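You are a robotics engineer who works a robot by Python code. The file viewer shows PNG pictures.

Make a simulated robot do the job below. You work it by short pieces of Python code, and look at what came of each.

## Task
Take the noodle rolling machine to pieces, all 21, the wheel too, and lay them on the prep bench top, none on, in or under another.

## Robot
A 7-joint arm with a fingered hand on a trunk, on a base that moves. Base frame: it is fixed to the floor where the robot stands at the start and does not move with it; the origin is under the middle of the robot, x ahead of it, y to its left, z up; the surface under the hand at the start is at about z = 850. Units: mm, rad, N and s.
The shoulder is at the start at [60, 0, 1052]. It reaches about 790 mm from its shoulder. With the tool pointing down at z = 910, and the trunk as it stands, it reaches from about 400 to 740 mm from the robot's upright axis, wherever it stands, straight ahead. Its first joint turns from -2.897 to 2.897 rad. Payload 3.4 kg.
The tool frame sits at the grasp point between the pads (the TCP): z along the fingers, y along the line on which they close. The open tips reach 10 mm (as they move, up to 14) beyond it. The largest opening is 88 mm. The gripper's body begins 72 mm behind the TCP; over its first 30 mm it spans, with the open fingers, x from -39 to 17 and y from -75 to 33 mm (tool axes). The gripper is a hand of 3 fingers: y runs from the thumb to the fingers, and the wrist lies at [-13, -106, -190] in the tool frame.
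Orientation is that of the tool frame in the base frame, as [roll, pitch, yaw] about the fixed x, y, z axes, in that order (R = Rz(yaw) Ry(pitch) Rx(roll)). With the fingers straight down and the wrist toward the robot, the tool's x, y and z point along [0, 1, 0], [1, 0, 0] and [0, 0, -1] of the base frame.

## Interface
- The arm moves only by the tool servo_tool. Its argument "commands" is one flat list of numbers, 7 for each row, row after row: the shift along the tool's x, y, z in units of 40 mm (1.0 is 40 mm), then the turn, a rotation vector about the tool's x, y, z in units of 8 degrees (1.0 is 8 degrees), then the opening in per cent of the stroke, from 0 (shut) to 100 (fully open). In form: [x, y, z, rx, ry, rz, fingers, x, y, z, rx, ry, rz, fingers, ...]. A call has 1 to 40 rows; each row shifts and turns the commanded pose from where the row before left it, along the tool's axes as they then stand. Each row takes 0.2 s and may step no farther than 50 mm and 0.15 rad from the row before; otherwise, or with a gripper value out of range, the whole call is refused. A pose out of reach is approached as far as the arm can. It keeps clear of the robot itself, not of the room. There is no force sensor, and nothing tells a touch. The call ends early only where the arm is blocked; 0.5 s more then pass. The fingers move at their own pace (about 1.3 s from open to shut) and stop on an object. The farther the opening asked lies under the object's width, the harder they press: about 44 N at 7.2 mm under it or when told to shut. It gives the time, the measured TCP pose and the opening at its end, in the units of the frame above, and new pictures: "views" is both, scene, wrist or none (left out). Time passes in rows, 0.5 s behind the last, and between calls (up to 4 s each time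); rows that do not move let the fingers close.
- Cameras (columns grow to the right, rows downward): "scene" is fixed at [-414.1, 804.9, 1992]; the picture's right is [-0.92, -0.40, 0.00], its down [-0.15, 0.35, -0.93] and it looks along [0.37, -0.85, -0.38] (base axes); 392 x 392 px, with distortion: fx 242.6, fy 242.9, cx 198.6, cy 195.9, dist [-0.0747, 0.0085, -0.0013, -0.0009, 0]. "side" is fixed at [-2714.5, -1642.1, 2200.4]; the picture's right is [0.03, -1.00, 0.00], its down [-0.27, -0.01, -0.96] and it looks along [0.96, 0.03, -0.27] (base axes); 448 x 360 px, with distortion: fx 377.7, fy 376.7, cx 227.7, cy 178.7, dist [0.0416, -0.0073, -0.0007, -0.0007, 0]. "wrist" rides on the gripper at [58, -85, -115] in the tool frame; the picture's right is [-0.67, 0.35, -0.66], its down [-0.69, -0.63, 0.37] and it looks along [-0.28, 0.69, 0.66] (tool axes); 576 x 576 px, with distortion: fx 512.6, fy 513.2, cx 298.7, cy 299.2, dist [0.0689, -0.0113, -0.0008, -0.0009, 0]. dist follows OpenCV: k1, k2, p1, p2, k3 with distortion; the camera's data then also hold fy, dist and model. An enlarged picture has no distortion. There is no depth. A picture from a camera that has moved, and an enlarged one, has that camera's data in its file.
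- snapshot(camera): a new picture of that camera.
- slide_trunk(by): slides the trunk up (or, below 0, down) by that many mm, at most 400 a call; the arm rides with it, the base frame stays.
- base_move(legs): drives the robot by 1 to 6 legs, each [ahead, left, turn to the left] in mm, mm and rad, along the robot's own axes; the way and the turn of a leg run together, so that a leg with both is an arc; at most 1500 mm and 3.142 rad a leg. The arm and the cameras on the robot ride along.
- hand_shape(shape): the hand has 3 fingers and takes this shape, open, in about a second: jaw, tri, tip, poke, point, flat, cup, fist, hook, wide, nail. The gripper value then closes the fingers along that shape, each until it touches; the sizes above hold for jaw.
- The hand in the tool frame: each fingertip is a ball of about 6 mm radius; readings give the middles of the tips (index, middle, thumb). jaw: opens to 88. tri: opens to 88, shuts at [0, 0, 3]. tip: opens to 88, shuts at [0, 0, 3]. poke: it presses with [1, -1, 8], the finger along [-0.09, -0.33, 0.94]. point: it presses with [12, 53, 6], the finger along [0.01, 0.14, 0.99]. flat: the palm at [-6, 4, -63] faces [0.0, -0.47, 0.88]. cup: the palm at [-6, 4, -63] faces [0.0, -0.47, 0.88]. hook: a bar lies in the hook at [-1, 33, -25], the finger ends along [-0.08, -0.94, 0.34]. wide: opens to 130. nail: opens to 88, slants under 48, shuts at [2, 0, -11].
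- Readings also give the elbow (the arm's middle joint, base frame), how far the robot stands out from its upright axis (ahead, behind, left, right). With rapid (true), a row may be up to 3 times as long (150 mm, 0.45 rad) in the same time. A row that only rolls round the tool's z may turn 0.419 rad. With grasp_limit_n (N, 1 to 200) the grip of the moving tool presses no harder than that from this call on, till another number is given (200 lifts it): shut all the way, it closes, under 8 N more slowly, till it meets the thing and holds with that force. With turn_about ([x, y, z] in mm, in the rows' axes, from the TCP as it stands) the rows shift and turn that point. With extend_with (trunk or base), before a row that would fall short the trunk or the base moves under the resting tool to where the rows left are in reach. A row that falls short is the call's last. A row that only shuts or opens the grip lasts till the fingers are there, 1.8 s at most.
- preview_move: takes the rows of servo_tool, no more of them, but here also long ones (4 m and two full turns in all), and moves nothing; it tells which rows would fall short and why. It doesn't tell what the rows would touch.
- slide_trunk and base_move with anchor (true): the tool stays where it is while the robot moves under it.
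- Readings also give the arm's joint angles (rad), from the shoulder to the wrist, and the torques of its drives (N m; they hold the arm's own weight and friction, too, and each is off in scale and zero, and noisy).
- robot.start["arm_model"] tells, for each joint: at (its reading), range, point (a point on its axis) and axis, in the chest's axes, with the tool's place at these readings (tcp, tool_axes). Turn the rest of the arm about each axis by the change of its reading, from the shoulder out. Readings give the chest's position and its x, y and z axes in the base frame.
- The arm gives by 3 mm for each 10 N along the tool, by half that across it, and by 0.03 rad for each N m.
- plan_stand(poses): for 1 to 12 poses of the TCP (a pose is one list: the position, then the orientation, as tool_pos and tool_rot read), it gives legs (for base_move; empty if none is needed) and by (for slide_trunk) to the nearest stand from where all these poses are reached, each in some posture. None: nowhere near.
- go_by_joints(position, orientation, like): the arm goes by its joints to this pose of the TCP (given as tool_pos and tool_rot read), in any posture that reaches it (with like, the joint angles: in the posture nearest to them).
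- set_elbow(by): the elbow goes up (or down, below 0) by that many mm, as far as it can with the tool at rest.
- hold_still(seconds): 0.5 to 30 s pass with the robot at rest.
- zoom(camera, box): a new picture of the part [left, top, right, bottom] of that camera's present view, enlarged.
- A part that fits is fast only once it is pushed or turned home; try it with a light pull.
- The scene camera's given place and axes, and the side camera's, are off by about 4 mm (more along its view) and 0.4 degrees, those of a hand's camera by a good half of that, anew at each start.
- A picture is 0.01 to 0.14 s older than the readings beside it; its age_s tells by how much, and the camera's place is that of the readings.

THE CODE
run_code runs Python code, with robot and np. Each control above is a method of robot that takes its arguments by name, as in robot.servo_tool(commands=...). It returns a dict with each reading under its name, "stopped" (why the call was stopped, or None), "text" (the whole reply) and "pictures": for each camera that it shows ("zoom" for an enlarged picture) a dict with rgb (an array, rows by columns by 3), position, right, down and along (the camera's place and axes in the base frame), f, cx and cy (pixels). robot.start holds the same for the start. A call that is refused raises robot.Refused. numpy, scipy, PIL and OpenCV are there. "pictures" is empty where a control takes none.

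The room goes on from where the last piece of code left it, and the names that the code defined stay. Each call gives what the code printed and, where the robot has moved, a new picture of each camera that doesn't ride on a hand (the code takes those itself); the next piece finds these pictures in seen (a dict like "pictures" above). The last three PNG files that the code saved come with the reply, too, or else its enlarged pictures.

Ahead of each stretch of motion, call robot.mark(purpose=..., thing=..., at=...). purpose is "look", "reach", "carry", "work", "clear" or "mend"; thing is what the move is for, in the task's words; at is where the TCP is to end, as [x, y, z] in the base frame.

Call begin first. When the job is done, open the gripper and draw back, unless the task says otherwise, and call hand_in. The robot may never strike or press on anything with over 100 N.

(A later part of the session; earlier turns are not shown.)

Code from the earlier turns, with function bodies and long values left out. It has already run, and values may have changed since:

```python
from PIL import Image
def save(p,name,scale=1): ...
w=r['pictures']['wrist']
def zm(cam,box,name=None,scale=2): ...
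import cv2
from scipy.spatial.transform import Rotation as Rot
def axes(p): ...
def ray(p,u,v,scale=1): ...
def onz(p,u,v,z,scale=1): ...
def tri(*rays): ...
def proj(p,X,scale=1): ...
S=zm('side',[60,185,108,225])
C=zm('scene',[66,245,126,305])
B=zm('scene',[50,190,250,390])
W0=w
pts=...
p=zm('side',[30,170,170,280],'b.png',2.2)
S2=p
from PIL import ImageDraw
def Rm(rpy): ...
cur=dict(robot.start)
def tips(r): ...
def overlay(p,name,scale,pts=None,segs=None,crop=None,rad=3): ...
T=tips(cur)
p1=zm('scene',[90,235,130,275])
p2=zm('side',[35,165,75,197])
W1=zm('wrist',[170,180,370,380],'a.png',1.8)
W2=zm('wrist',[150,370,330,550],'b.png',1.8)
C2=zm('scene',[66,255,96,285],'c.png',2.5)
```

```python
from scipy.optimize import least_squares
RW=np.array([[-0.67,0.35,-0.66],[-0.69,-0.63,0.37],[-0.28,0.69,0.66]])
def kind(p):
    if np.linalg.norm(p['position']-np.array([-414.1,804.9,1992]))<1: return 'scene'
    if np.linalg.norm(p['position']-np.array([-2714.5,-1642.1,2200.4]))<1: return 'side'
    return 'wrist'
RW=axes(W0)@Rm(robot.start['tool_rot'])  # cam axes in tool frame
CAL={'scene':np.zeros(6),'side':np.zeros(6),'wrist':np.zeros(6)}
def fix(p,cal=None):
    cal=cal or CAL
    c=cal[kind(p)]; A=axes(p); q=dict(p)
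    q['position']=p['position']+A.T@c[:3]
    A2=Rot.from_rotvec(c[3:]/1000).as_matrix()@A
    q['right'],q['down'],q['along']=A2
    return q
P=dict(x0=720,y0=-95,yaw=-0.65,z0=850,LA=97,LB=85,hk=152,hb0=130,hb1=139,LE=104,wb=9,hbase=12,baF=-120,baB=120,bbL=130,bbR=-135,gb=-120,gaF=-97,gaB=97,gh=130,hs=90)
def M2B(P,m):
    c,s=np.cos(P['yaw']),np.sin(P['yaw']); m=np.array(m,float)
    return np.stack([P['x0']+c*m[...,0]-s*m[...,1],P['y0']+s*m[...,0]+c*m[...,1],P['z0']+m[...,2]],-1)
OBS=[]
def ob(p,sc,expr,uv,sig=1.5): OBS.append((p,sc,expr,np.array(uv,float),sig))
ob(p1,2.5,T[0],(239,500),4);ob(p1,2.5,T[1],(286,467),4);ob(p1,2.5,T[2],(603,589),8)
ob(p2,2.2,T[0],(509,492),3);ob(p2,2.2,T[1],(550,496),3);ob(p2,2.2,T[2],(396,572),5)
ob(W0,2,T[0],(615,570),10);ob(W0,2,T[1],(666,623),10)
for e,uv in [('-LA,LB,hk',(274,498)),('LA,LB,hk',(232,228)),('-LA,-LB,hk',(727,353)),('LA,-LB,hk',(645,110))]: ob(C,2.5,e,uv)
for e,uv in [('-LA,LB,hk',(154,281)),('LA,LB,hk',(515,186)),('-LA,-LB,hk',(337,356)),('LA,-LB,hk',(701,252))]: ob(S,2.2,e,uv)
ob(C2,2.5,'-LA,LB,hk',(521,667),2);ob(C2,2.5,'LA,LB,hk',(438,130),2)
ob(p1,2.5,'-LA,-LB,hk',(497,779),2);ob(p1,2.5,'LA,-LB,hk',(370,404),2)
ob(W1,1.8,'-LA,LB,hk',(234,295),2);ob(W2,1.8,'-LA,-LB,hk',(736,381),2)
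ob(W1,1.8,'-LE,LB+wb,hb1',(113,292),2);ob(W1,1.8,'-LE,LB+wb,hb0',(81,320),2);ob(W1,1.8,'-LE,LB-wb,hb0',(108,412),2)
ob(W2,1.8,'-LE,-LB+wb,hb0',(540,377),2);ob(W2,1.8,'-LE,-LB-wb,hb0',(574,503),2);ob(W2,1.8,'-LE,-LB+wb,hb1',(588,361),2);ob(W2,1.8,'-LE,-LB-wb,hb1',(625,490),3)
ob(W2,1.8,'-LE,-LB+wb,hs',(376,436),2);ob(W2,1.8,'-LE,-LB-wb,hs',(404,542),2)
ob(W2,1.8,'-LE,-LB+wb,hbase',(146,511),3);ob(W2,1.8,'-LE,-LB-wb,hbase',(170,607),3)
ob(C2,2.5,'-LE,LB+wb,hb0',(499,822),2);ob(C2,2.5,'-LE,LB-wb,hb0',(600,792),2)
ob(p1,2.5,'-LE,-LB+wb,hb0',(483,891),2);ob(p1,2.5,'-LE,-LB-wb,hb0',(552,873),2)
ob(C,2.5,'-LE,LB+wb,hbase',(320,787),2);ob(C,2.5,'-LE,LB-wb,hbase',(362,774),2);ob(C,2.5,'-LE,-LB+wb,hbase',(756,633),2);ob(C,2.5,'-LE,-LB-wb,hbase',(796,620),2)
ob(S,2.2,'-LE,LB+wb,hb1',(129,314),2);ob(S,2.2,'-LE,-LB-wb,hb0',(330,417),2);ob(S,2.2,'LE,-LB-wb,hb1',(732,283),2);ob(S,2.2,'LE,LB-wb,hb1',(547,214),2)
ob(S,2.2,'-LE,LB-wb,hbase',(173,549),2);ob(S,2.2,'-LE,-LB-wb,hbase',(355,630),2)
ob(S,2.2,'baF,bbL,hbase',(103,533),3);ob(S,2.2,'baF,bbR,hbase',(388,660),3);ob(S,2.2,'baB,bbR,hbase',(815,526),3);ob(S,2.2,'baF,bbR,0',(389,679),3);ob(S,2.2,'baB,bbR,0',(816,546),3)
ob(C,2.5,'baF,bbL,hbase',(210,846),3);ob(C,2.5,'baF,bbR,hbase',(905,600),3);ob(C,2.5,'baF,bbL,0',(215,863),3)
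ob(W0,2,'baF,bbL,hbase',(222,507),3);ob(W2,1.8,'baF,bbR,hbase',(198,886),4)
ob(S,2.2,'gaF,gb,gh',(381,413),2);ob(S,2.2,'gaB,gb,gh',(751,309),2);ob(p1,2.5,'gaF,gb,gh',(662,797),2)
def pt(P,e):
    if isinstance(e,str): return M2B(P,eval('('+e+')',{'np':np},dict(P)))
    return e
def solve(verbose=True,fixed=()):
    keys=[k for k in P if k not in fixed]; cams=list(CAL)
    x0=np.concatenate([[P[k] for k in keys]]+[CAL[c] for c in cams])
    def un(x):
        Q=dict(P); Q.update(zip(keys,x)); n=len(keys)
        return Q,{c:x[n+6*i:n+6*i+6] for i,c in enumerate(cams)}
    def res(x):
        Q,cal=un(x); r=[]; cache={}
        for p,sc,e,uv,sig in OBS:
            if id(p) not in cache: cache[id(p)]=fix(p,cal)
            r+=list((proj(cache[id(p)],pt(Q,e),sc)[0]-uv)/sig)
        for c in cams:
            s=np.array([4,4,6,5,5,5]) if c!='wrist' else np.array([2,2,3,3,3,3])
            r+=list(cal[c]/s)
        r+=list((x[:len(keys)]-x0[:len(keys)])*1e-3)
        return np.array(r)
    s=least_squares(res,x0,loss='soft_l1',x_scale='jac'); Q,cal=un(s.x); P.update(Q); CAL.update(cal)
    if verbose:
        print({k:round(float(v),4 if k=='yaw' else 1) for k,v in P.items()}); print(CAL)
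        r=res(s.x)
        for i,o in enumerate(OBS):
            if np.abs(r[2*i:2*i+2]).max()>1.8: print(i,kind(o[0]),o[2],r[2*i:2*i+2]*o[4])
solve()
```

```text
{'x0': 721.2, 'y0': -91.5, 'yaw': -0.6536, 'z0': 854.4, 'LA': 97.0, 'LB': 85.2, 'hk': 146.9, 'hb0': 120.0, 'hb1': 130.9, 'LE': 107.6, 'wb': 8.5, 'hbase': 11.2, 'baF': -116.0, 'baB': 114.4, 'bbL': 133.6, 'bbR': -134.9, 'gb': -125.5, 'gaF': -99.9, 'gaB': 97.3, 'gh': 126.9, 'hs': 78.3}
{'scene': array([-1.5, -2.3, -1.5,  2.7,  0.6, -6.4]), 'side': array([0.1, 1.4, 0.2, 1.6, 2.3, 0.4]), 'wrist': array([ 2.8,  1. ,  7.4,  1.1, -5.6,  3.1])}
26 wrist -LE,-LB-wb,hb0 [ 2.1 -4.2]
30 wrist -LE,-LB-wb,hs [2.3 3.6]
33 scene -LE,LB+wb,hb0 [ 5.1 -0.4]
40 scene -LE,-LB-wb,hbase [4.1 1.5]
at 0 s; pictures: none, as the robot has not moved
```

```python
def B2M(X):
    c,s=np.cos(P['yaw']),np.sin(P['yaw']); X=np.array(X,float); dx=X[...,0]-P['x0']; dy=X[...,1]-P['y0']
    return np.stack([c*dx+s*dy,-s*dx+c*dy,X[...,2]-P['z0']],-1)
def mray(p,u,v,sc):
    o,d=ray(fix(p),u,v,sc); a=B2M(o); return a,B2M(o+d)-a
def onm(p,u,v,sc,ax,val):
    o,d=mray(p,u,v,sc); return o+d*(val-o[ax])/d[ax]
def mtri(*obs): return tri(*[mray(*o) for o in obs])
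print('crank end',mtri((C2,112,692,2.5),(W1,466,180,1.8)))
print('bench corners')
for uv in [(160,610),(815,343),(120,328),(690,215),(775,295)]: print(uv,onm(B,*uv,2.5,2,0))
print(mtri((B,160,610,2.5),(S2,114,337,2.2)), mtri((B,815,343,2.5),(S2,543,533,2.2)), mtri((C2,57,208,2.5),(S,875,304,2.2)))
print('bench left edge wrist',onm(W0,0,458,2,2,0),onm(W0,380,458,2,2,0))
print('left edge scene',onm(C,135,980,2.5,2,0),onm(C,42,265,2.5,2,0))
print('wall lower lines S',onm(S,848,0,2.2,2,0))
# wheel
for b in (110,115,120,125,130,135):
    print(b,'top',onm(S,435,178,2.2,1,b),'W back',onm(W1,876,190,1.8,1,b),'W front',onm(W1,402,285,1.8,1,b))
for h in (100,105,110): print('hub',h,onm(C2,412,368,2.5,2,h),onm(C2,430,495,2.5,2,h),onm(C2,242,430,2.5,2,h),onm(C2,275,540,2.5,2,h))
print('robot',B2M([0,0,850]),B2M(W0['position']),B2M(C['position']))
print(robot.start['stands out'])
R1=zm('side',[0,140,130,360],'a.png',2.2)
R2=zm('scene',[100,250,290,392],'b.png',2.5)
```

```text
crank end (array([ 75.7, 168.7,  44.1]), [1.2, 1.2])
bench corners
(160, 610) [-281.5  158.7    0. ]
(815, 343) [-258.1 -792.6    0. ]
(120, 328) [342.3 178.1   0. ]
(690, 215) [ 180.4 -794.2    0. ]
(775, 295) [-117.9 -803.3    0. ]
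(array([-275. ,  159.2,   -2.9]), [2.5, 2.5]) (array([-249. , -797.9,   -5.7]), [2.2, 2.2]) (array([351.4, 179.9,  -7.3]), [0.7, 0.7])
bench left edge wrist [-205.5  163.1    0. ] [ -3.1 168.7   0. ]
left edge scene [-162.8  165.1    0. ] [338.9 178.    0. ]
wall lower lines S [657.1 677.9   0. ]
110 top [ 67.8 110.  153.1] W back [ 81.1 110.  149.7] W front [-15.4 110.  102.2]
115 top [ 70.5 115.  151.3] W back [ 93.6 115.  141.1] W front [ -5.5 115.   92.3]
120 top [ 73.2 120.  149.6] W back [106.1 120.  132.5] W front [  4.3 120.   82.4]
125 top [ 75.9 125.  147.9] W back [118.6 125.  123.9] W front [ 14.1 125.   72.4]
130 top [ 78.6 130.  146.1] W back [131.1 130.  115.3] W front [ 24.  130.   62.5]
135 top [ 81.3 135.  144.4] W back [143.6 135.  106.7] W front [ 33.8 135.   52.6]
hub 100 [ 81.3  99.9 100. ] [ 33.8  99.9 100. ] [ 77.1 133.5 100. ] [ 34.5 129.6 100. ]
hub 105 [ 74.   99.5 105. ] [ 26.7  99.5 105. ] [ 69.8 133.  105. ] [ 27.4 129.1 105. ]
hub 110 [ 66.7  99.1 110. ] [ 19.6  99.1 110. ] [ 62.5 132.4 110. ] [ 20.3 128.6 110. ]
robot [-628.2 -365.9   -4.4] [-377.2  -70.   463.2] [-1446.4    21.3  1137.6]
[528.0, 280.0, 275.0, 276.0]
at 0 s; pictures: a.png, b.png
```

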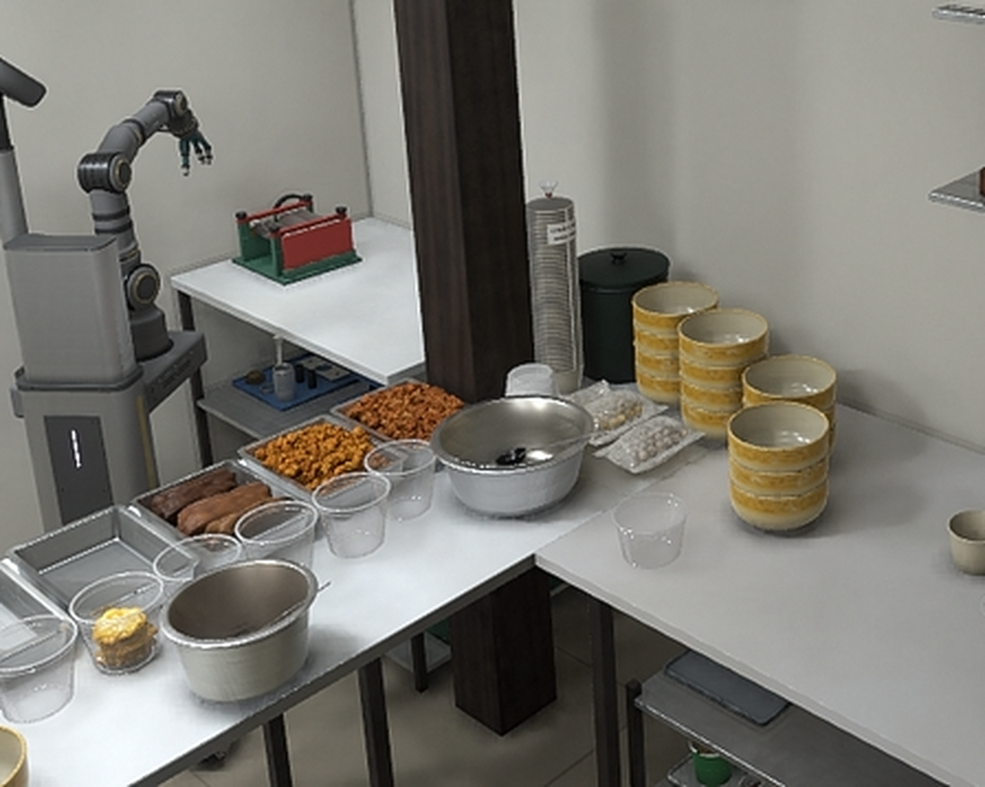

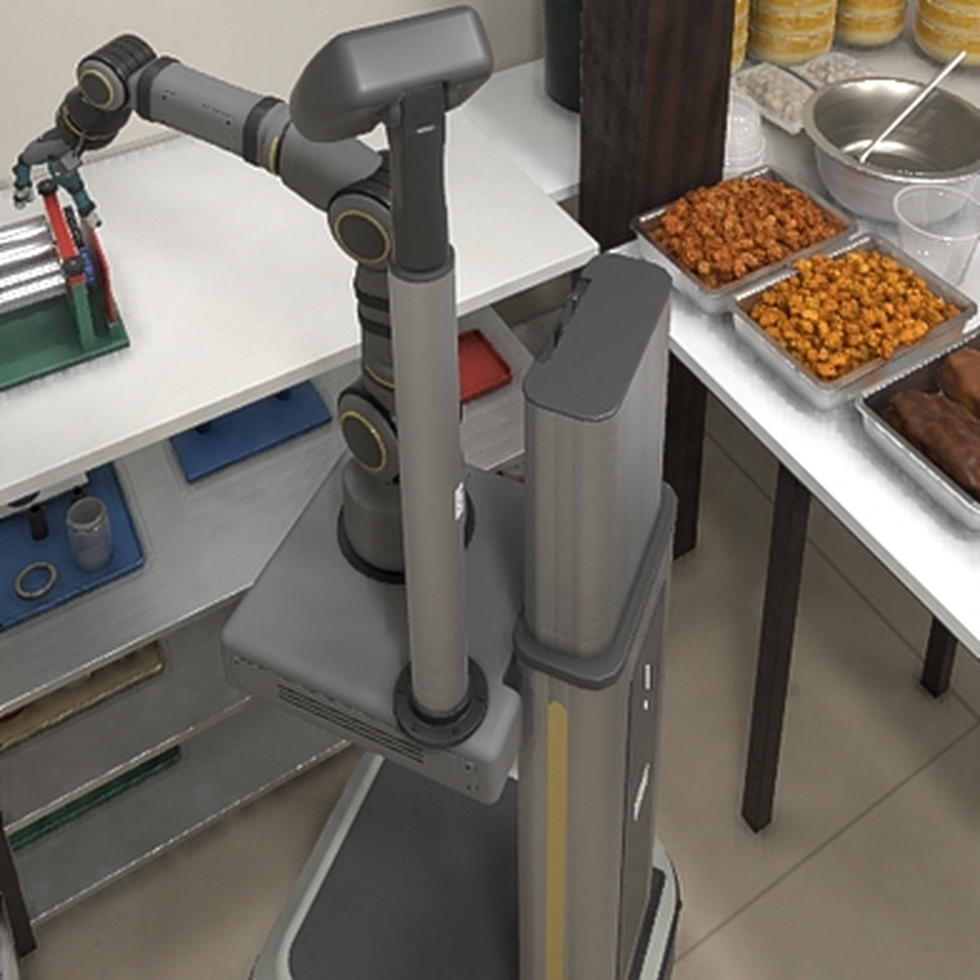

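```python
Cc=zm('scene',[20,130,130,280],'a.png',2.5)
Sc=zm('side',[80,100,130,205],'b.png',2.5)
Wc=zm('wrist',[300,60,576,336],'c.png',1.8)
print(Cc['rgb'].shape,Sc['rgb'].shape)
```

```text
(392, 392, 3) (358, 448, 3)
at 0 s; pictures: a.png, b.png, c.png
```

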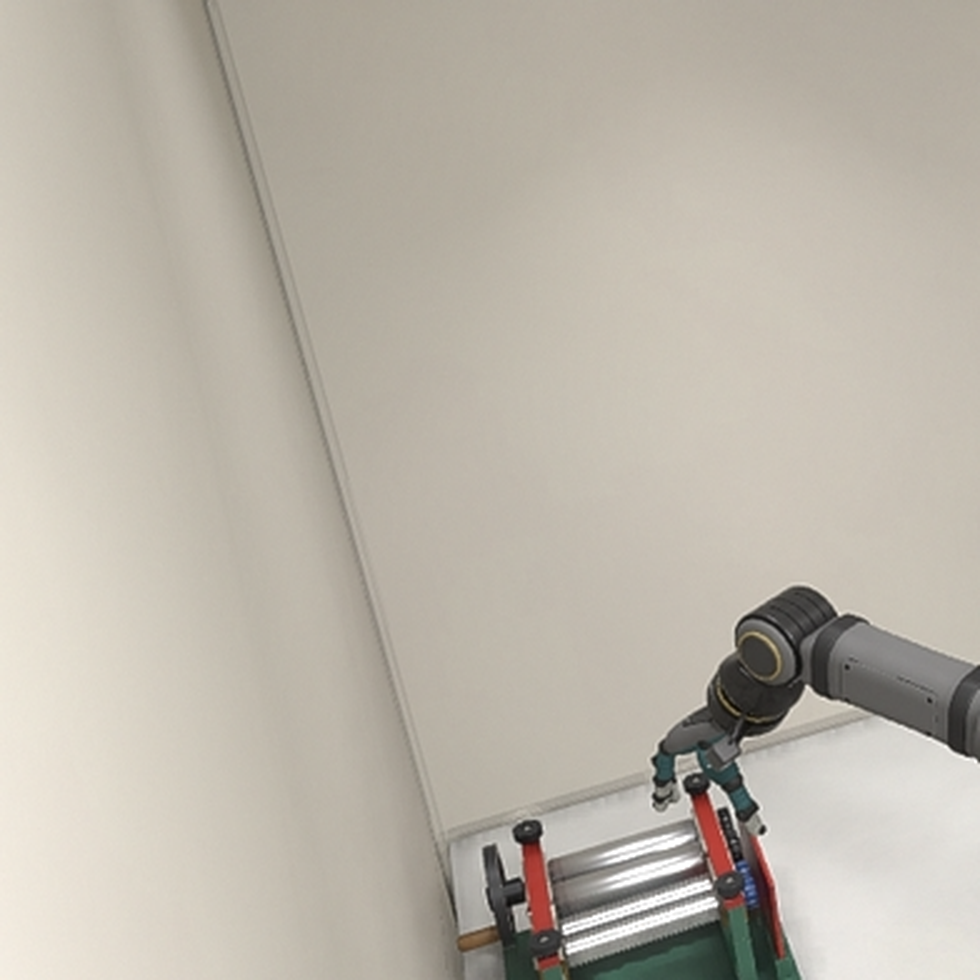

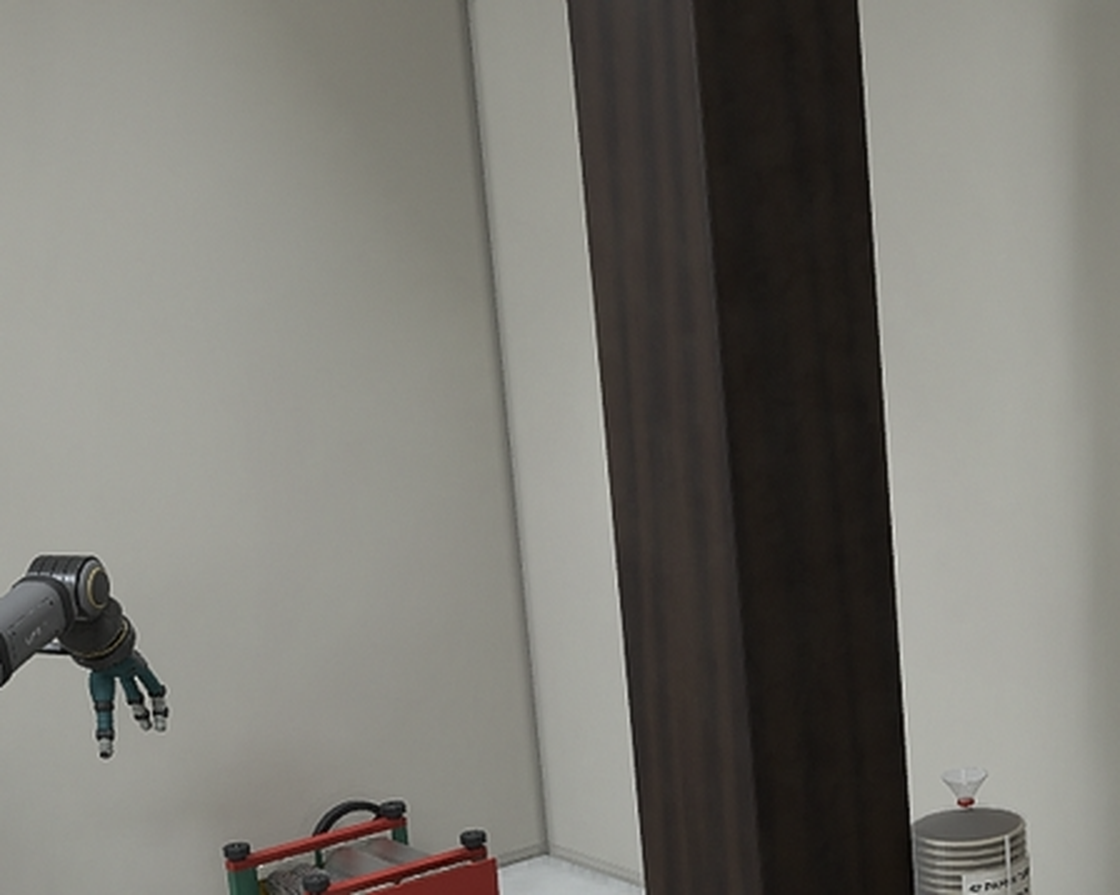

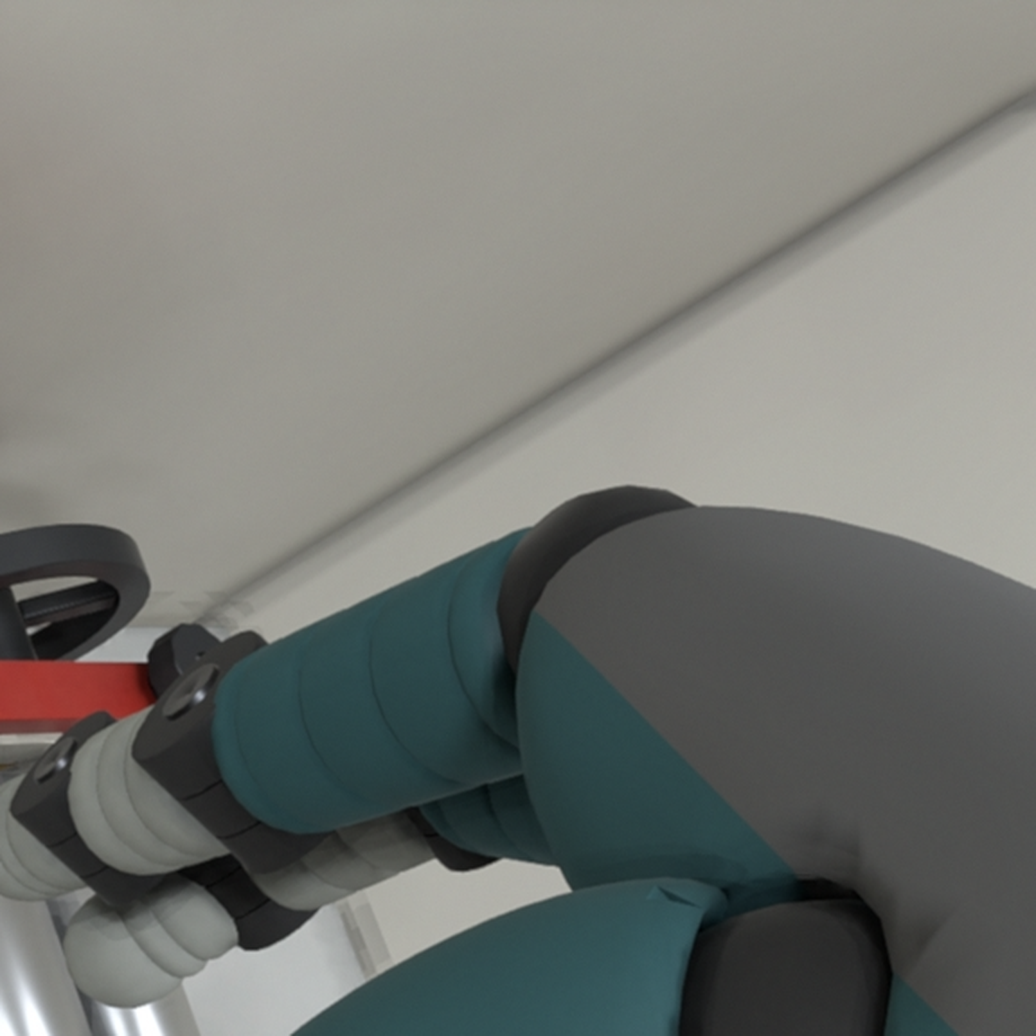

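```python
def tri2(*obs):
    A=np.zeros((2,2));b=np.zeros(2); L=[]
    for o in obs:
        o,d=mray(*o); o=o[:2]; d=d[:2]/np.linalg.norm(d[:2]); M=np.eye(2)-np.outer(d,d); A+=M;b+=M@o; L.append((o,d))
    x=np.linalg.solve(A,b); return x,[round(float((x-o)[0]*d[1]-(x-o)[1]*d[0]),1) for o,d in L]
print(tri2((Cc,205,0,2.5),(Cc,330,460,2.5),(Cc,420,790,2.5),(Sc,468,0,2.5),(Sc,510,460,2.5),(Sc,546,840,2.5),(Wc,1030,97,1.8),(Wc,500,425,1.8)))
```

```text
(array([360.5, 195. ]), [0.5, 0.1, -0.5, -1.4, 0.6, 0.8, -0.9, 0.7])
at 0 s; pictures: none, as the robot has not moved
```

```python
def ony(p,u,v,sc,ax,val):
    o,d=ray(fix(p),u,v,sc); return o+d*(val-o[ax])/d[ax]
for uv in [(250,980),(290,880),(330,810),(362,757)]: print('base edge',ony(R2,*uv,2.5,1,273))
for y in (200,230,250,270): print('chest FL',ony(R2,222,640,2.5,1,y),'FR',ony(R1,206,338,2.2,1,-y))
print('shelf edges (machine frame)')
for uv in [(232,787),(480,665),(250,868),(480,765),(285,980),(570,810)]:
    print(uv,onm(B,*uv,2.5,0,-250),onm(B,*uv,2.5,0,-270))
R3=zm('scene',[130,320,230,392],'a.png',2.5)
R4=zm('side',[0,200,100,360],'b.png',2.2)
am=robot.start['arm_model']
def fk(q,chest=None):
    pts=np.array(am['point'],float); ax=np.array(am['axis'],float); R=np.eye(3); t=np.zeros(3); J=[];AX=[]
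    for i in range(7):
        p=R@pts[i]+t; a=R@ax[i]; a/=np.linalg.norm(a); J.append(p);AX.append(a)
        Ri=Rot.from_rotvec(a*(q[i]-am['at'][i])).as_matrix(); R=Ri@R; t=Ri@(t-p)+p
    return R@np.array(am['tcp'])+t, R@np.array(am['tool_axes']).T, np.array(J),np.array(AX)
print(fk(am['at'])[2]); print(fk([0]*7))
```

```text
base edge [114.3 273.  518.4]
base edge [ 46.  273.  737.4]
base edge [ -7.8 273.  877.4]
base edge [-45.7 273.  972.7]
chest FL [154.8 200.  912.6] FR [ -12.  -200.   961.3]
chest FL [126.7 230.  966.2] FR [ -68.2 -230.   987. ]
chest FL [ 108.   250.  1001.9] FR [-105.7 -250.  1004.2]
chest FL [  89.2  270.  1037.6] FR [-143.2 -270.  1021.3]
shelf edges (machine frame)
(232, 787) [-250.   138.1 -378.3] [-270.   136.2 -352.9]
(480, 665) [-250.  -208.7 -366.6] [-270.  -204.8 -341.4]
(250, 868) [-250.   142.8 -548.3] [-270.   140.7 -520. ]
(480, 765) [-250.  -188.7 -575.7] [-270.  -185.2 -547. ]
(285, 980) [-250.   137.3 -820.6] [-270.   135.4 -787.8]
(570, 810) [-250.  -324.4 -790.2] [-270.  -318.6 -757.9]
[[  60.5   -0.5 -153.2]
 [  60.6   -0.6    0.3]
 [  49.3    2.9   77.5]
 [  56.9   10.6  262.7]
 [ 150.5   11.   310.5]
 [ 359.6    8.6  340.1]
 [ 401.8    8.6  284.2]]
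(array([ 90.5,  11.7, 786.7]), array([[ 0. , -0.8,  0.6],
       [ 1. , -0. , -0. ],
       [ 0. ,  0.6,  0.8]]), array([[  60.5,   -0.5, -153.2],
       [  60.6,   -0.6,    0.3],
       [  60.6,   -0.6,   78.4],
       [  94.9,   -0.8,  260.7],
       [  60.7,   -0.8,  360.1],
       [  60.8,   -0.9,  571.3],
       [  60.8,   -1. ,  641.3]]), array([[-0.,  0., -1.],
       [ 0.,  1.,  0.],
       [ 0., -0.,  1.],
       [ 0.,  1.,  0.],
       [ 0., -0.,  1.],
       [ 0.,  1.,  0.],
       [ 0., -0.,  1.]]))
at 0 s; pictures: a.png, b.png
```

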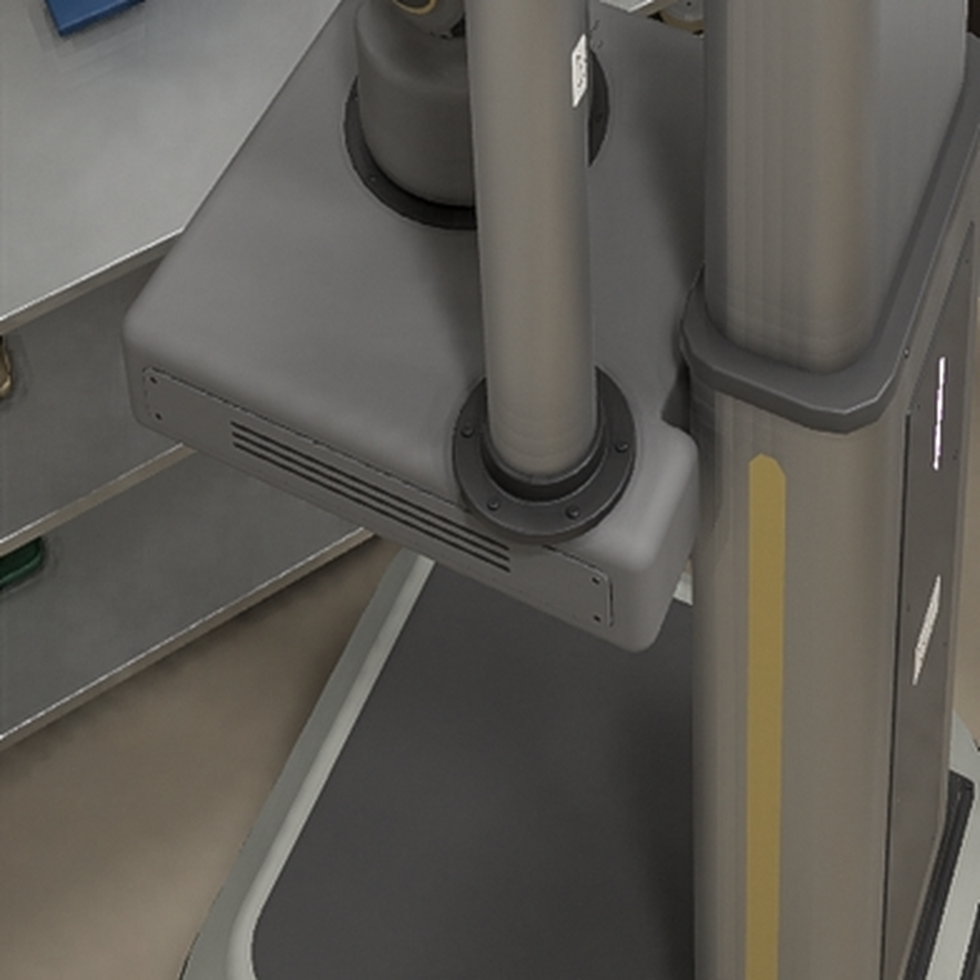

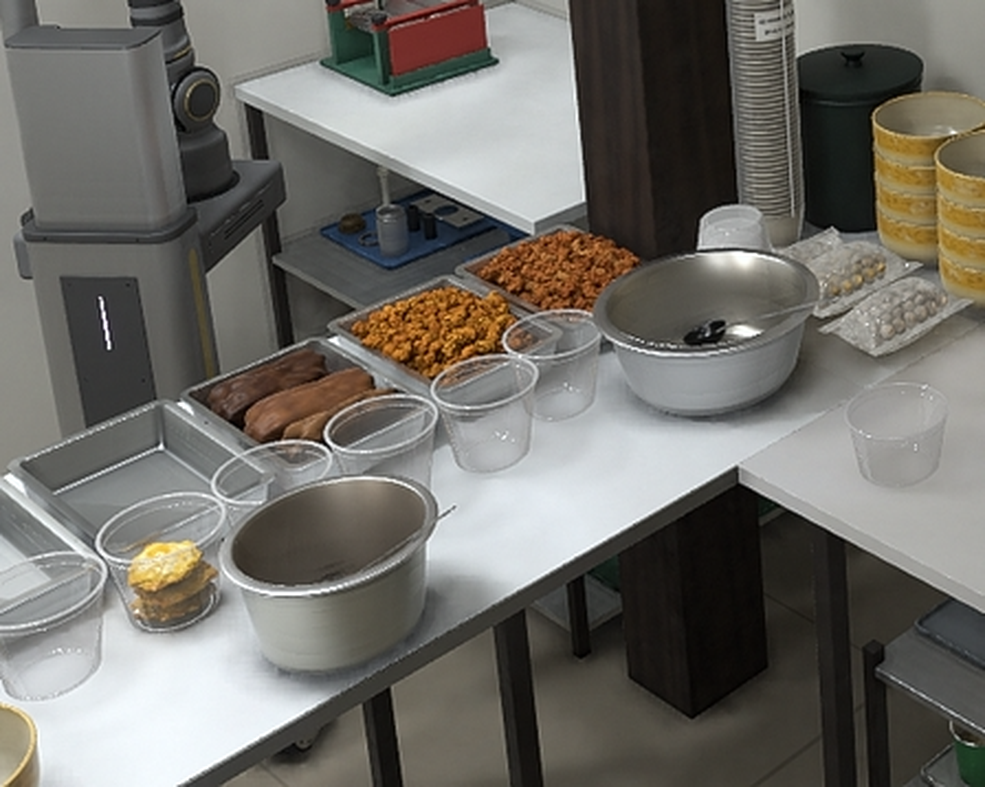

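```python
for z in (100,150,200,250,300):
    print(z,[ony(R3,*uv,2.5,2,z) for uv in [(185,980),(280,770),(400,552)]])
for z in (860,880,900): print(z,ony(R3,125,320,2.5,2,z),ony(R3,345,0,2.5,2,z),ony(R3,650,575,2.5,2,z))
rng=np.array(am['range'])
def ik(pos,R,sh_pos,head,q0,w=1e-3):
    Rb=Rot.from_euler('z',head).as_matrix(); pt_=Rb.T@(np.array(pos)-sh_pos); Rt=Rb.T@R
    q=np.array(q0,float)
    for it in range(80):
        p,Rc,J,AX=fk(q); e=np.r_[pt_-p,200*Rot.from_matrix(Rt@Rc.T).as_rotvec()]
        if np.linalg.norm(e)<0.2: break
        Jm=np.r_[np.cross(AX,p-J).T,200*AX.T]
        dq=Jm.T@np.linalg.solve(Jm@Jm.T+25*np.eye(6),e); dq*=min(1,0.3/np.abs(dq).max())
        q=np.clip(q+dq,rng[:,0],rng[:,1])
    return q,np.linalg.norm(e)
def Rtool(psi,tilt=0,side=0):
    # psi: direction of tool y in the machine frame; fingers down
    y=np.array([np.cos(psi+P['yaw']),np.sin(psi+P['yaw']),0]); z=np.array([0,0,-1.]); x=np.cross(y,z)
    return np.array([x,y,z]).T@Rot.from_euler('xy',[tilt,side]).as_matrix()
import time
stand=M2B(P,[-575,-190,0]); stand[2]=1052+60
for nm,m in [('FR',(-97,-85)),('BR',(97,-85)),('FL',(-97,85)),('BL',(97,85))]:
    ok=[]
    for sgn in (1,-1):
        q=am['at']
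        for d in range(0,181,15):
            q,e=ik(M2B(P,[*m,141]),Rtool(np.radians(sgn*d)),stand,-0.622,q)
            if e<1: ok.append(sgn*d)
    print(nm,sorted(set(ok)))
```

```text
100 [array([261.5, 116.9, 100. ]), array([270.4, -18.6, 100. ]), array([ 265.3, -189.7,  100. ])]
150 [array([243.7, 135.1, 150. ]), array([252.4,   3.2, 150. ]), array([ 247.4, -163.4,  150. ])]
200 [array([225.9, 153.3, 200. ]), array([234.3,  24.9, 200. ]), array([ 229.5, -137.2,  200. ])]
250 [array([208.1, 171.5, 250. ]), array([216.3,  46.7, 250. ]), array([ 211.6, -110.9,  250. ])]
300 [array([190.3, 189.6, 300. ]), array([198.3,  68.4, 300. ]), array([193.7, -84.6, 300. ])]
860 [187.4 163.1 860. ] [187.4 -63.9 860. ] [-122.6  172.1  860. ]
880 [176.9 174.4 880. ] [176.8 -48.5 880. ] [-127.7  183.3  880. ]
900 [166.3 185.8 900. ] [166.2 -33.2 900. ] [-132.8  194.5  900. ]
FR [-165, -150, -135, -120, -105, -90, -75, -60, -45, -30, -15, 0, 15, 30, 45, 60, 75, 90, 105, 120, 135, 150, 165]
BR [-45, -30, -15, 0, 15, 30, 45, 60]
FL [-90, -75, -60, -45, -30, -15, 0, 15, 30, 45, 60, 75, 90, 105, 120, 135, 150]
BL [0, 15, 30]
at 0 s; pictures: none, as the robot has not moved
```

```python
def drive_to(a,b,head):
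    global cur
    x,y,h=cur['robot x, y, heading']; t=M2B(P0,[a,b,0])[:2]-np.array([x,y])
    t=np.array([[np.cos(h),np.sin(h)],[-np.sin(h),np.cos(h)]])@t; th=head-h
    V=np.eye(2) if abs(th)<1e-4 else np.array([[np.sin(th),-(1-np.cos(th))],[1-np.cos(th),np.sin(th)]])/th
    l=np.linalg.solve(V,t); r=robot.base_move(legs=[[float(l[0]),float(l[1]),float(th)]]); cur=r; return r
P0=dict(P)
g=M2B(P,[-60,-123,300])
robot.mark(purpose='reach',thing='noodle rolling machine',at=[float(v) for v in M2B(P,[-100,-165,347])])
r=drive_to(-568,-195,-0.622); print(r['text'])
print(B2M([*r['robot x, y, heading'][:2],850]),B2M(r['tool_pos']))
WA=robot.snapshot(camera='wrist')['pictures']['wrist']; save(WA,'a.png',2)
CA=zm('scene',[66,245,126,305],'b.png',2.5)
```

```text
time_s: 2.4
tool_pos: [544.3, -151.3, 1201.5]
tool_rot: [3.141, -0.001, 0.949]
width: 87.7
shape: jaw
fingertips: [[4.8, 49.4, 1.4], [-9.0, 50.5, 2.0], [-0.6, -49.5, 1.2]]
joint angles: [0.302, -0.154, 0.288, 1.578, 0.052, 1.065, -0.014]
joint torques: [-0.1, -4.49, -0.28, -5.76, -0.03, -0.48, 0.05]
elbow: [206.7, 78.2, 1316.5]
trunk travel left (down, up): [-525.0, 65.0]
robot x, y, heading: [155.0, 101.3, -0.62]
stands out: [528.0, 271.0, 273.0, 281.0]
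chest position: [154.9, 102.0, 1052.2]
chest axes: [[0.8116, -0.5842, 0.0005], [0.5842, 0.8116, -0.0007], [0.0, 0.0008, 1.0]]
[-566.8 -191.2   -4.4] [-104.1 -155.   347.1]
at 2 s; pictures: scene, side, a.png, b.png
```

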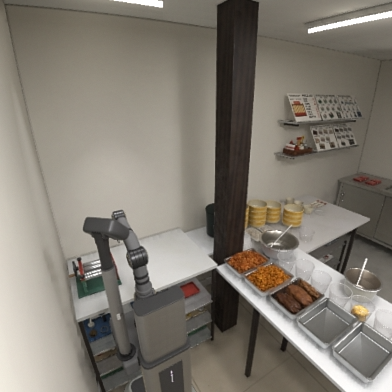

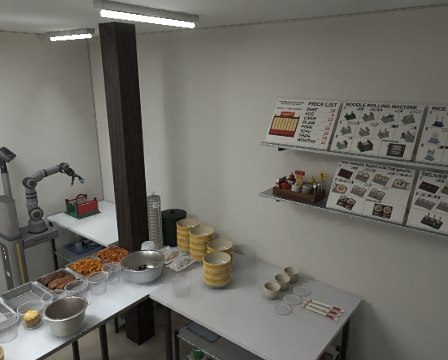

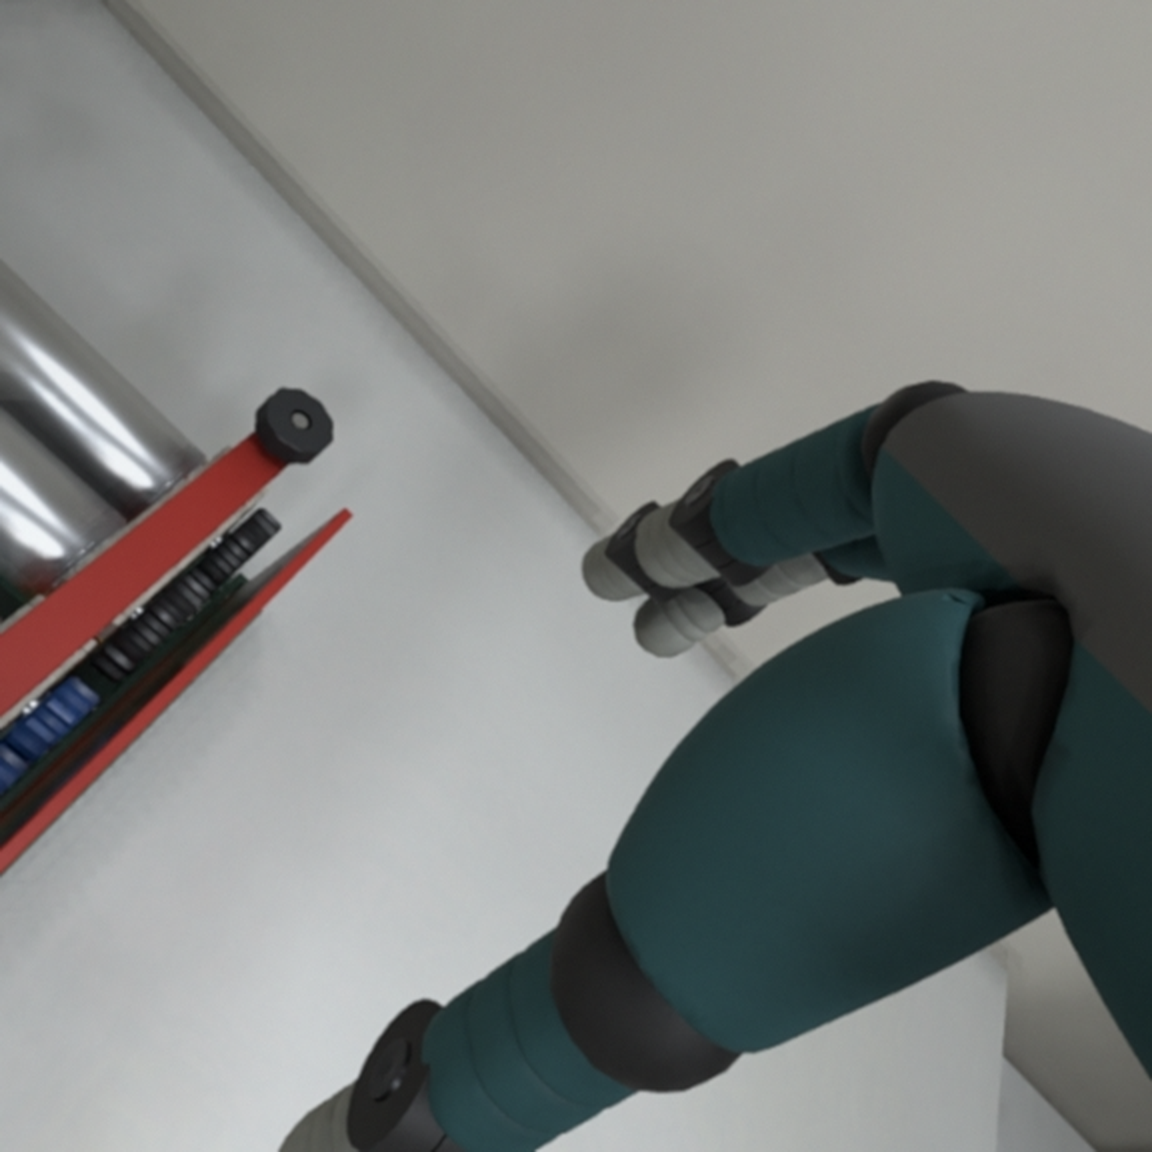

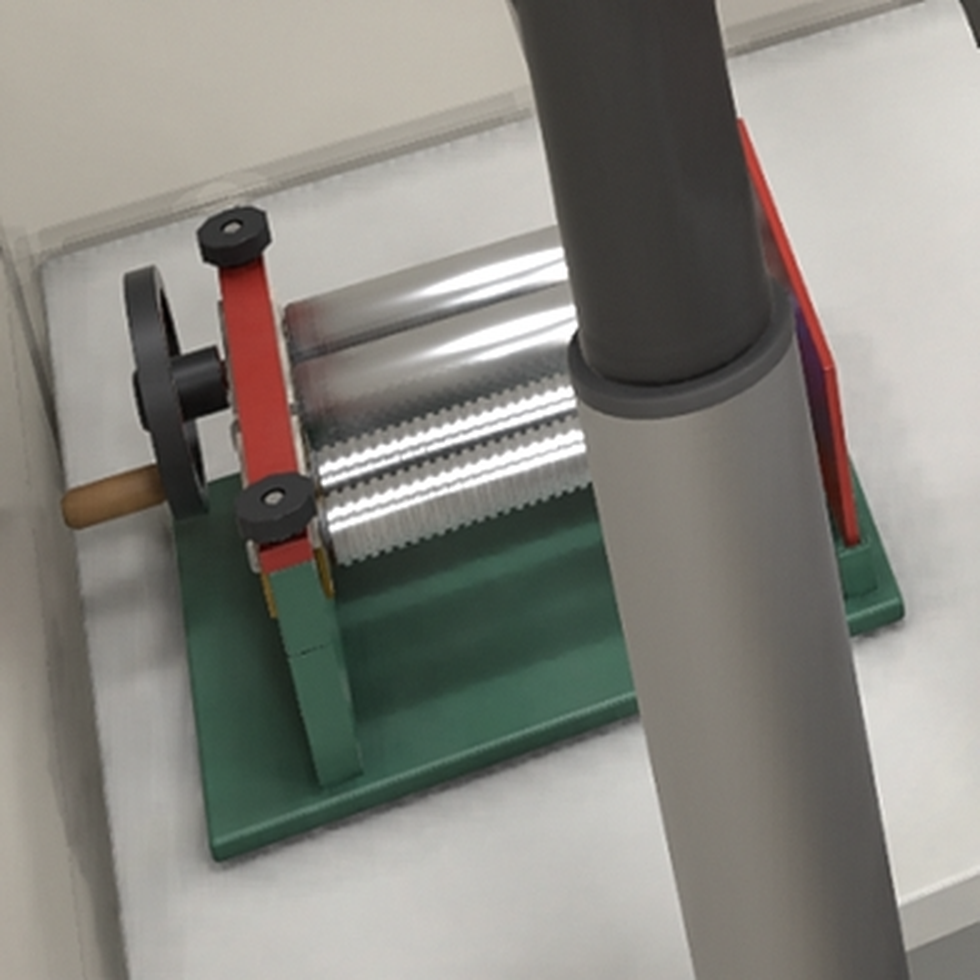

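```python
WB=zm('wrist',[0,180,200,380],'a.png',1.8)
WC=zm('wrist',[0,300,140,440],'b.png',1.8)
print(proj(fix(WB),M2B(P,[[97,-85.2,146.9],[97.3,-125.5,126.9]]),1.8))
```

```text
[[760.7 143.2]
 [889.1 395.2]]
at 2 s; pictures: a.png, b.png
```

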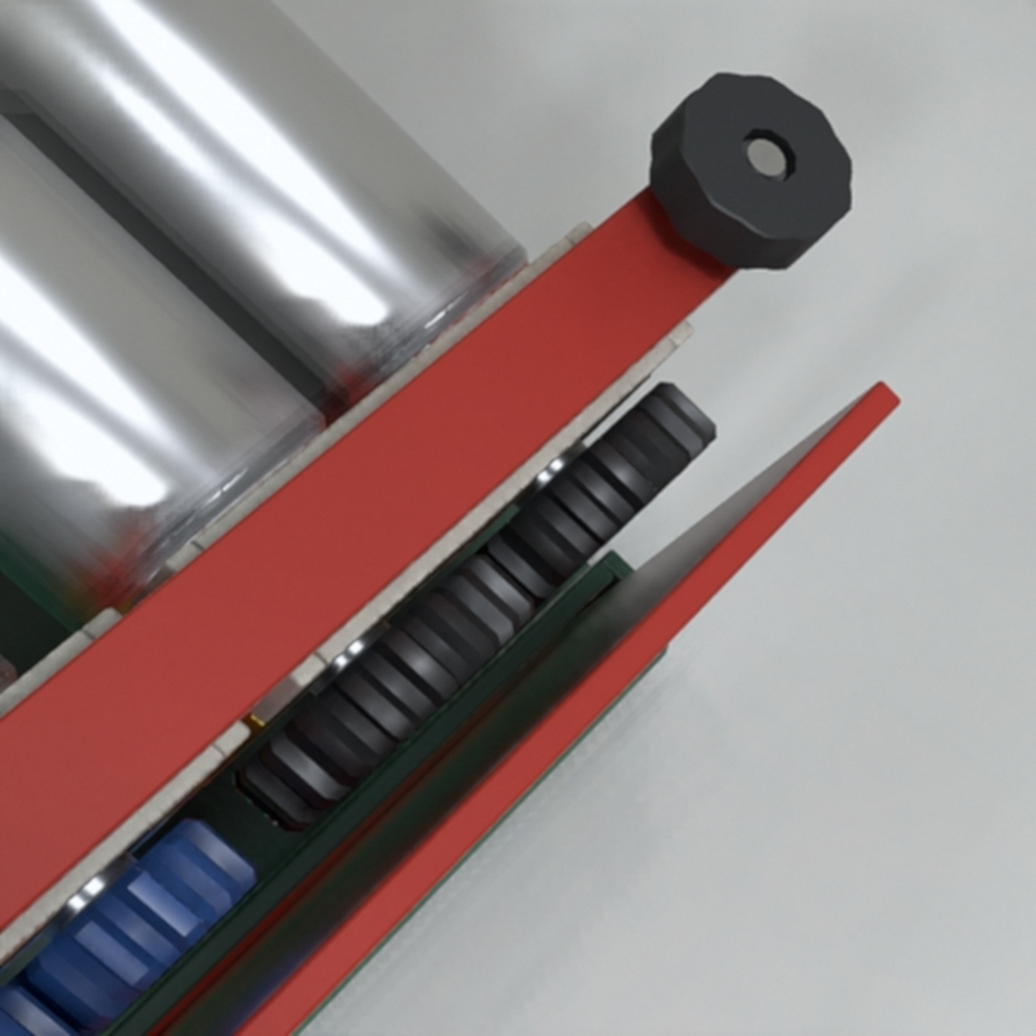

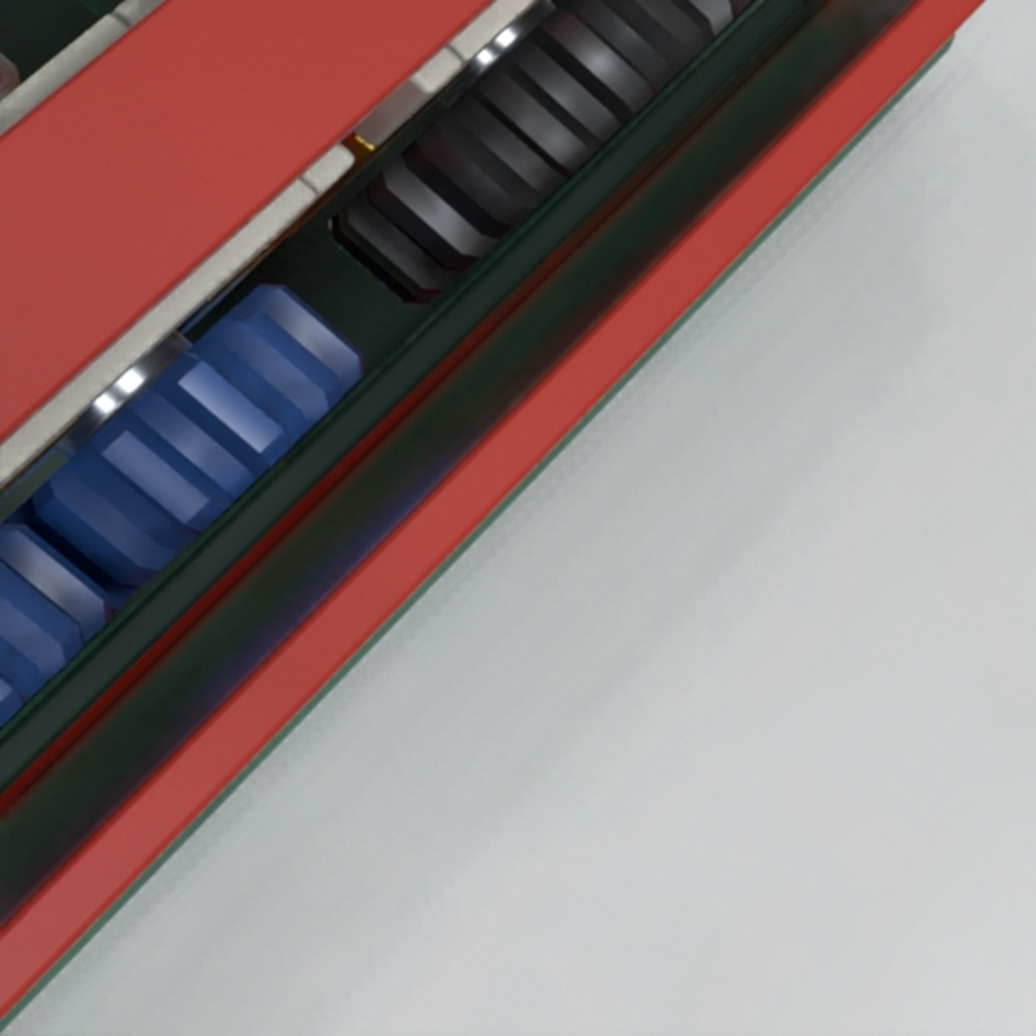

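```python
P.update(gt=4.0)
ob(WB,1.8,'LA,-LB,hk',(769,155),2); ob(WB,1.8,'gaB,gb,gh',(900,401),2); ob(WB,1.8,'gaB,gb+gt,gh',(882,381),2)
ob(CA,2.5,'gaB,gb,gh',(743,118),2); ob(CA,2.5,'gaF,gb,gh',(835,361),2)
P.update(t1=0,t2=-30,t3=0,t4=-30,t5=60,t6=60)
ob(WB,1.8,'t1,gb,gh',(300,1036),2); ob(WB,1.8,'t2,-LB+wb,hb1',(0,716),2); ob(WB,1.8,'t4,-LB-wb,hb1',(0,930),2); ob(WB,1.8,'t5,-LB+wb,hb1',(648,188),2); ob(WB,1.8,'t6,-LB-wb,hb1',(735,270),2)
solve()
for nm,uv in [('cap in back',(585,224)),('cap out back',(690,327)),('cap2 in front',(168,557)),('cap2 out front',(298,684)),('cap1 in back',(112,608)),('cap1 out back',(247,726))]:
    print(nm,onm(WB,*uv,1.8,2,120))
print('knob edge',[onm(WB,*uv,1.8,2,P['hk']) for uv in [(722,73),(851,165),(808,237),(685,150)]])
for h in (100,110,118):
    print(h,'gear',[onm(WB,*uv,1.8,2,h) for uv in [(665,382),(716,432),(240,778),(295,828),(190,820),(255,878)]])
```

```text
{'x0': 719.5, 'y0': -91.5, 'yaw': -0.656, 'z0': 854.7, 'LA': 97.0, 'LB': 85.4, 'hk': 147.0, 'hb0': 120.0, 'hb1': 130.9, 'LE': 107.6, 'wb': 8.6, 'hbase': 11.1, 'baF': -116.1, 'baB': 114.3, 'bbL': 133.8, 'bbR': -135.3, 'gb': -126.1, 'gaF': -99.4, 'gaB': 98.0, 'gh': 127.6, 'hs': 78.2, 'gt': 4.6, 't1': -41.3, 't2': -37.2, 't3': -0.0, 't4': -55.8, 't5': 89.2, 't6': 90.0}
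{'scene': array([-2.7, -3.8, -6.8,  3.1, -2.1, -6.5]), 'side': array([ 0.6,  1.5, -0.4,  2. ,  2.4, -0.6]), 'wrist': array([ 1.5,  0.6,  4.6,  3.6, -8.1,  1.6])}
29 wrist -LE,-LB+wb,hs [-3.  -4.1]
30 wrist -LE,-LB-wb,hs [2.5 4.6]
31 wrist -LE,-LB+wb,hbase [-0.5 -5.6]
33 scene -LE,LB+wb,hb0 [ 3.8 -0.2]
40 scene -LE,-LB-wb,hbase [4.3 1.2]
59 scene gaF,gb,gh [ 0.3 -4.2]
65 wrist t1,gb,gh [-4.1 -3.5]
66 wrist t2,-LB+wb,hb1 [2.3 4.5]
cap in back [ 84.6 -74.3 120. ]
cap out back [ 84.8 -95.7 120. ]
cap2 in front [ -1.8 -73.4 120. ]
cap2 out front [ -2.9 -95.9 120. ]
cap1 in back [-12.1 -73.9 120. ]
cap1 out back [-11.9 -95.5 120. ]
knob edge [array([101.6, -72.2, 147. ]), array([107.6, -94.3, 147. ]), array([ 91. , -97.9, 147. ]), array([ 85.8, -77.3, 147. ])]
100 gear [array([ 89.2, -99.1, 100. ]), array([  89.2, -110.1,  100. ]), array([ -7.9, -99.6, 100. ]), array([  -8.1, -109.2,  100. ]), array([-16.9, -99.2, 100. ]), array([ -17.1, -110.3,  100. ])]
110 gear [array([ 81.5, -99.1, 110. ]), array([  81.6, -109.9,  110. ]), array([-12.9, -99.6, 110. ]), array([ -13.1, -109. ,  110. ]), array([-21.6, -99.2, 110. ]), array([ -21.8, -110.1,  110. ])]
118 gear [array([ 75.4, -99.2, 118. ]), array([  75.4, -109.7,  118. ]), array([-16.8, -99.6, 118. ]), array([ -17. , -108.8,  118. ]), array([-25.3, -99.3, 118. ]), array([ -25.5, -109.9,  118. ])]
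at 2 s; pictures: none, as the robot has not moved
```

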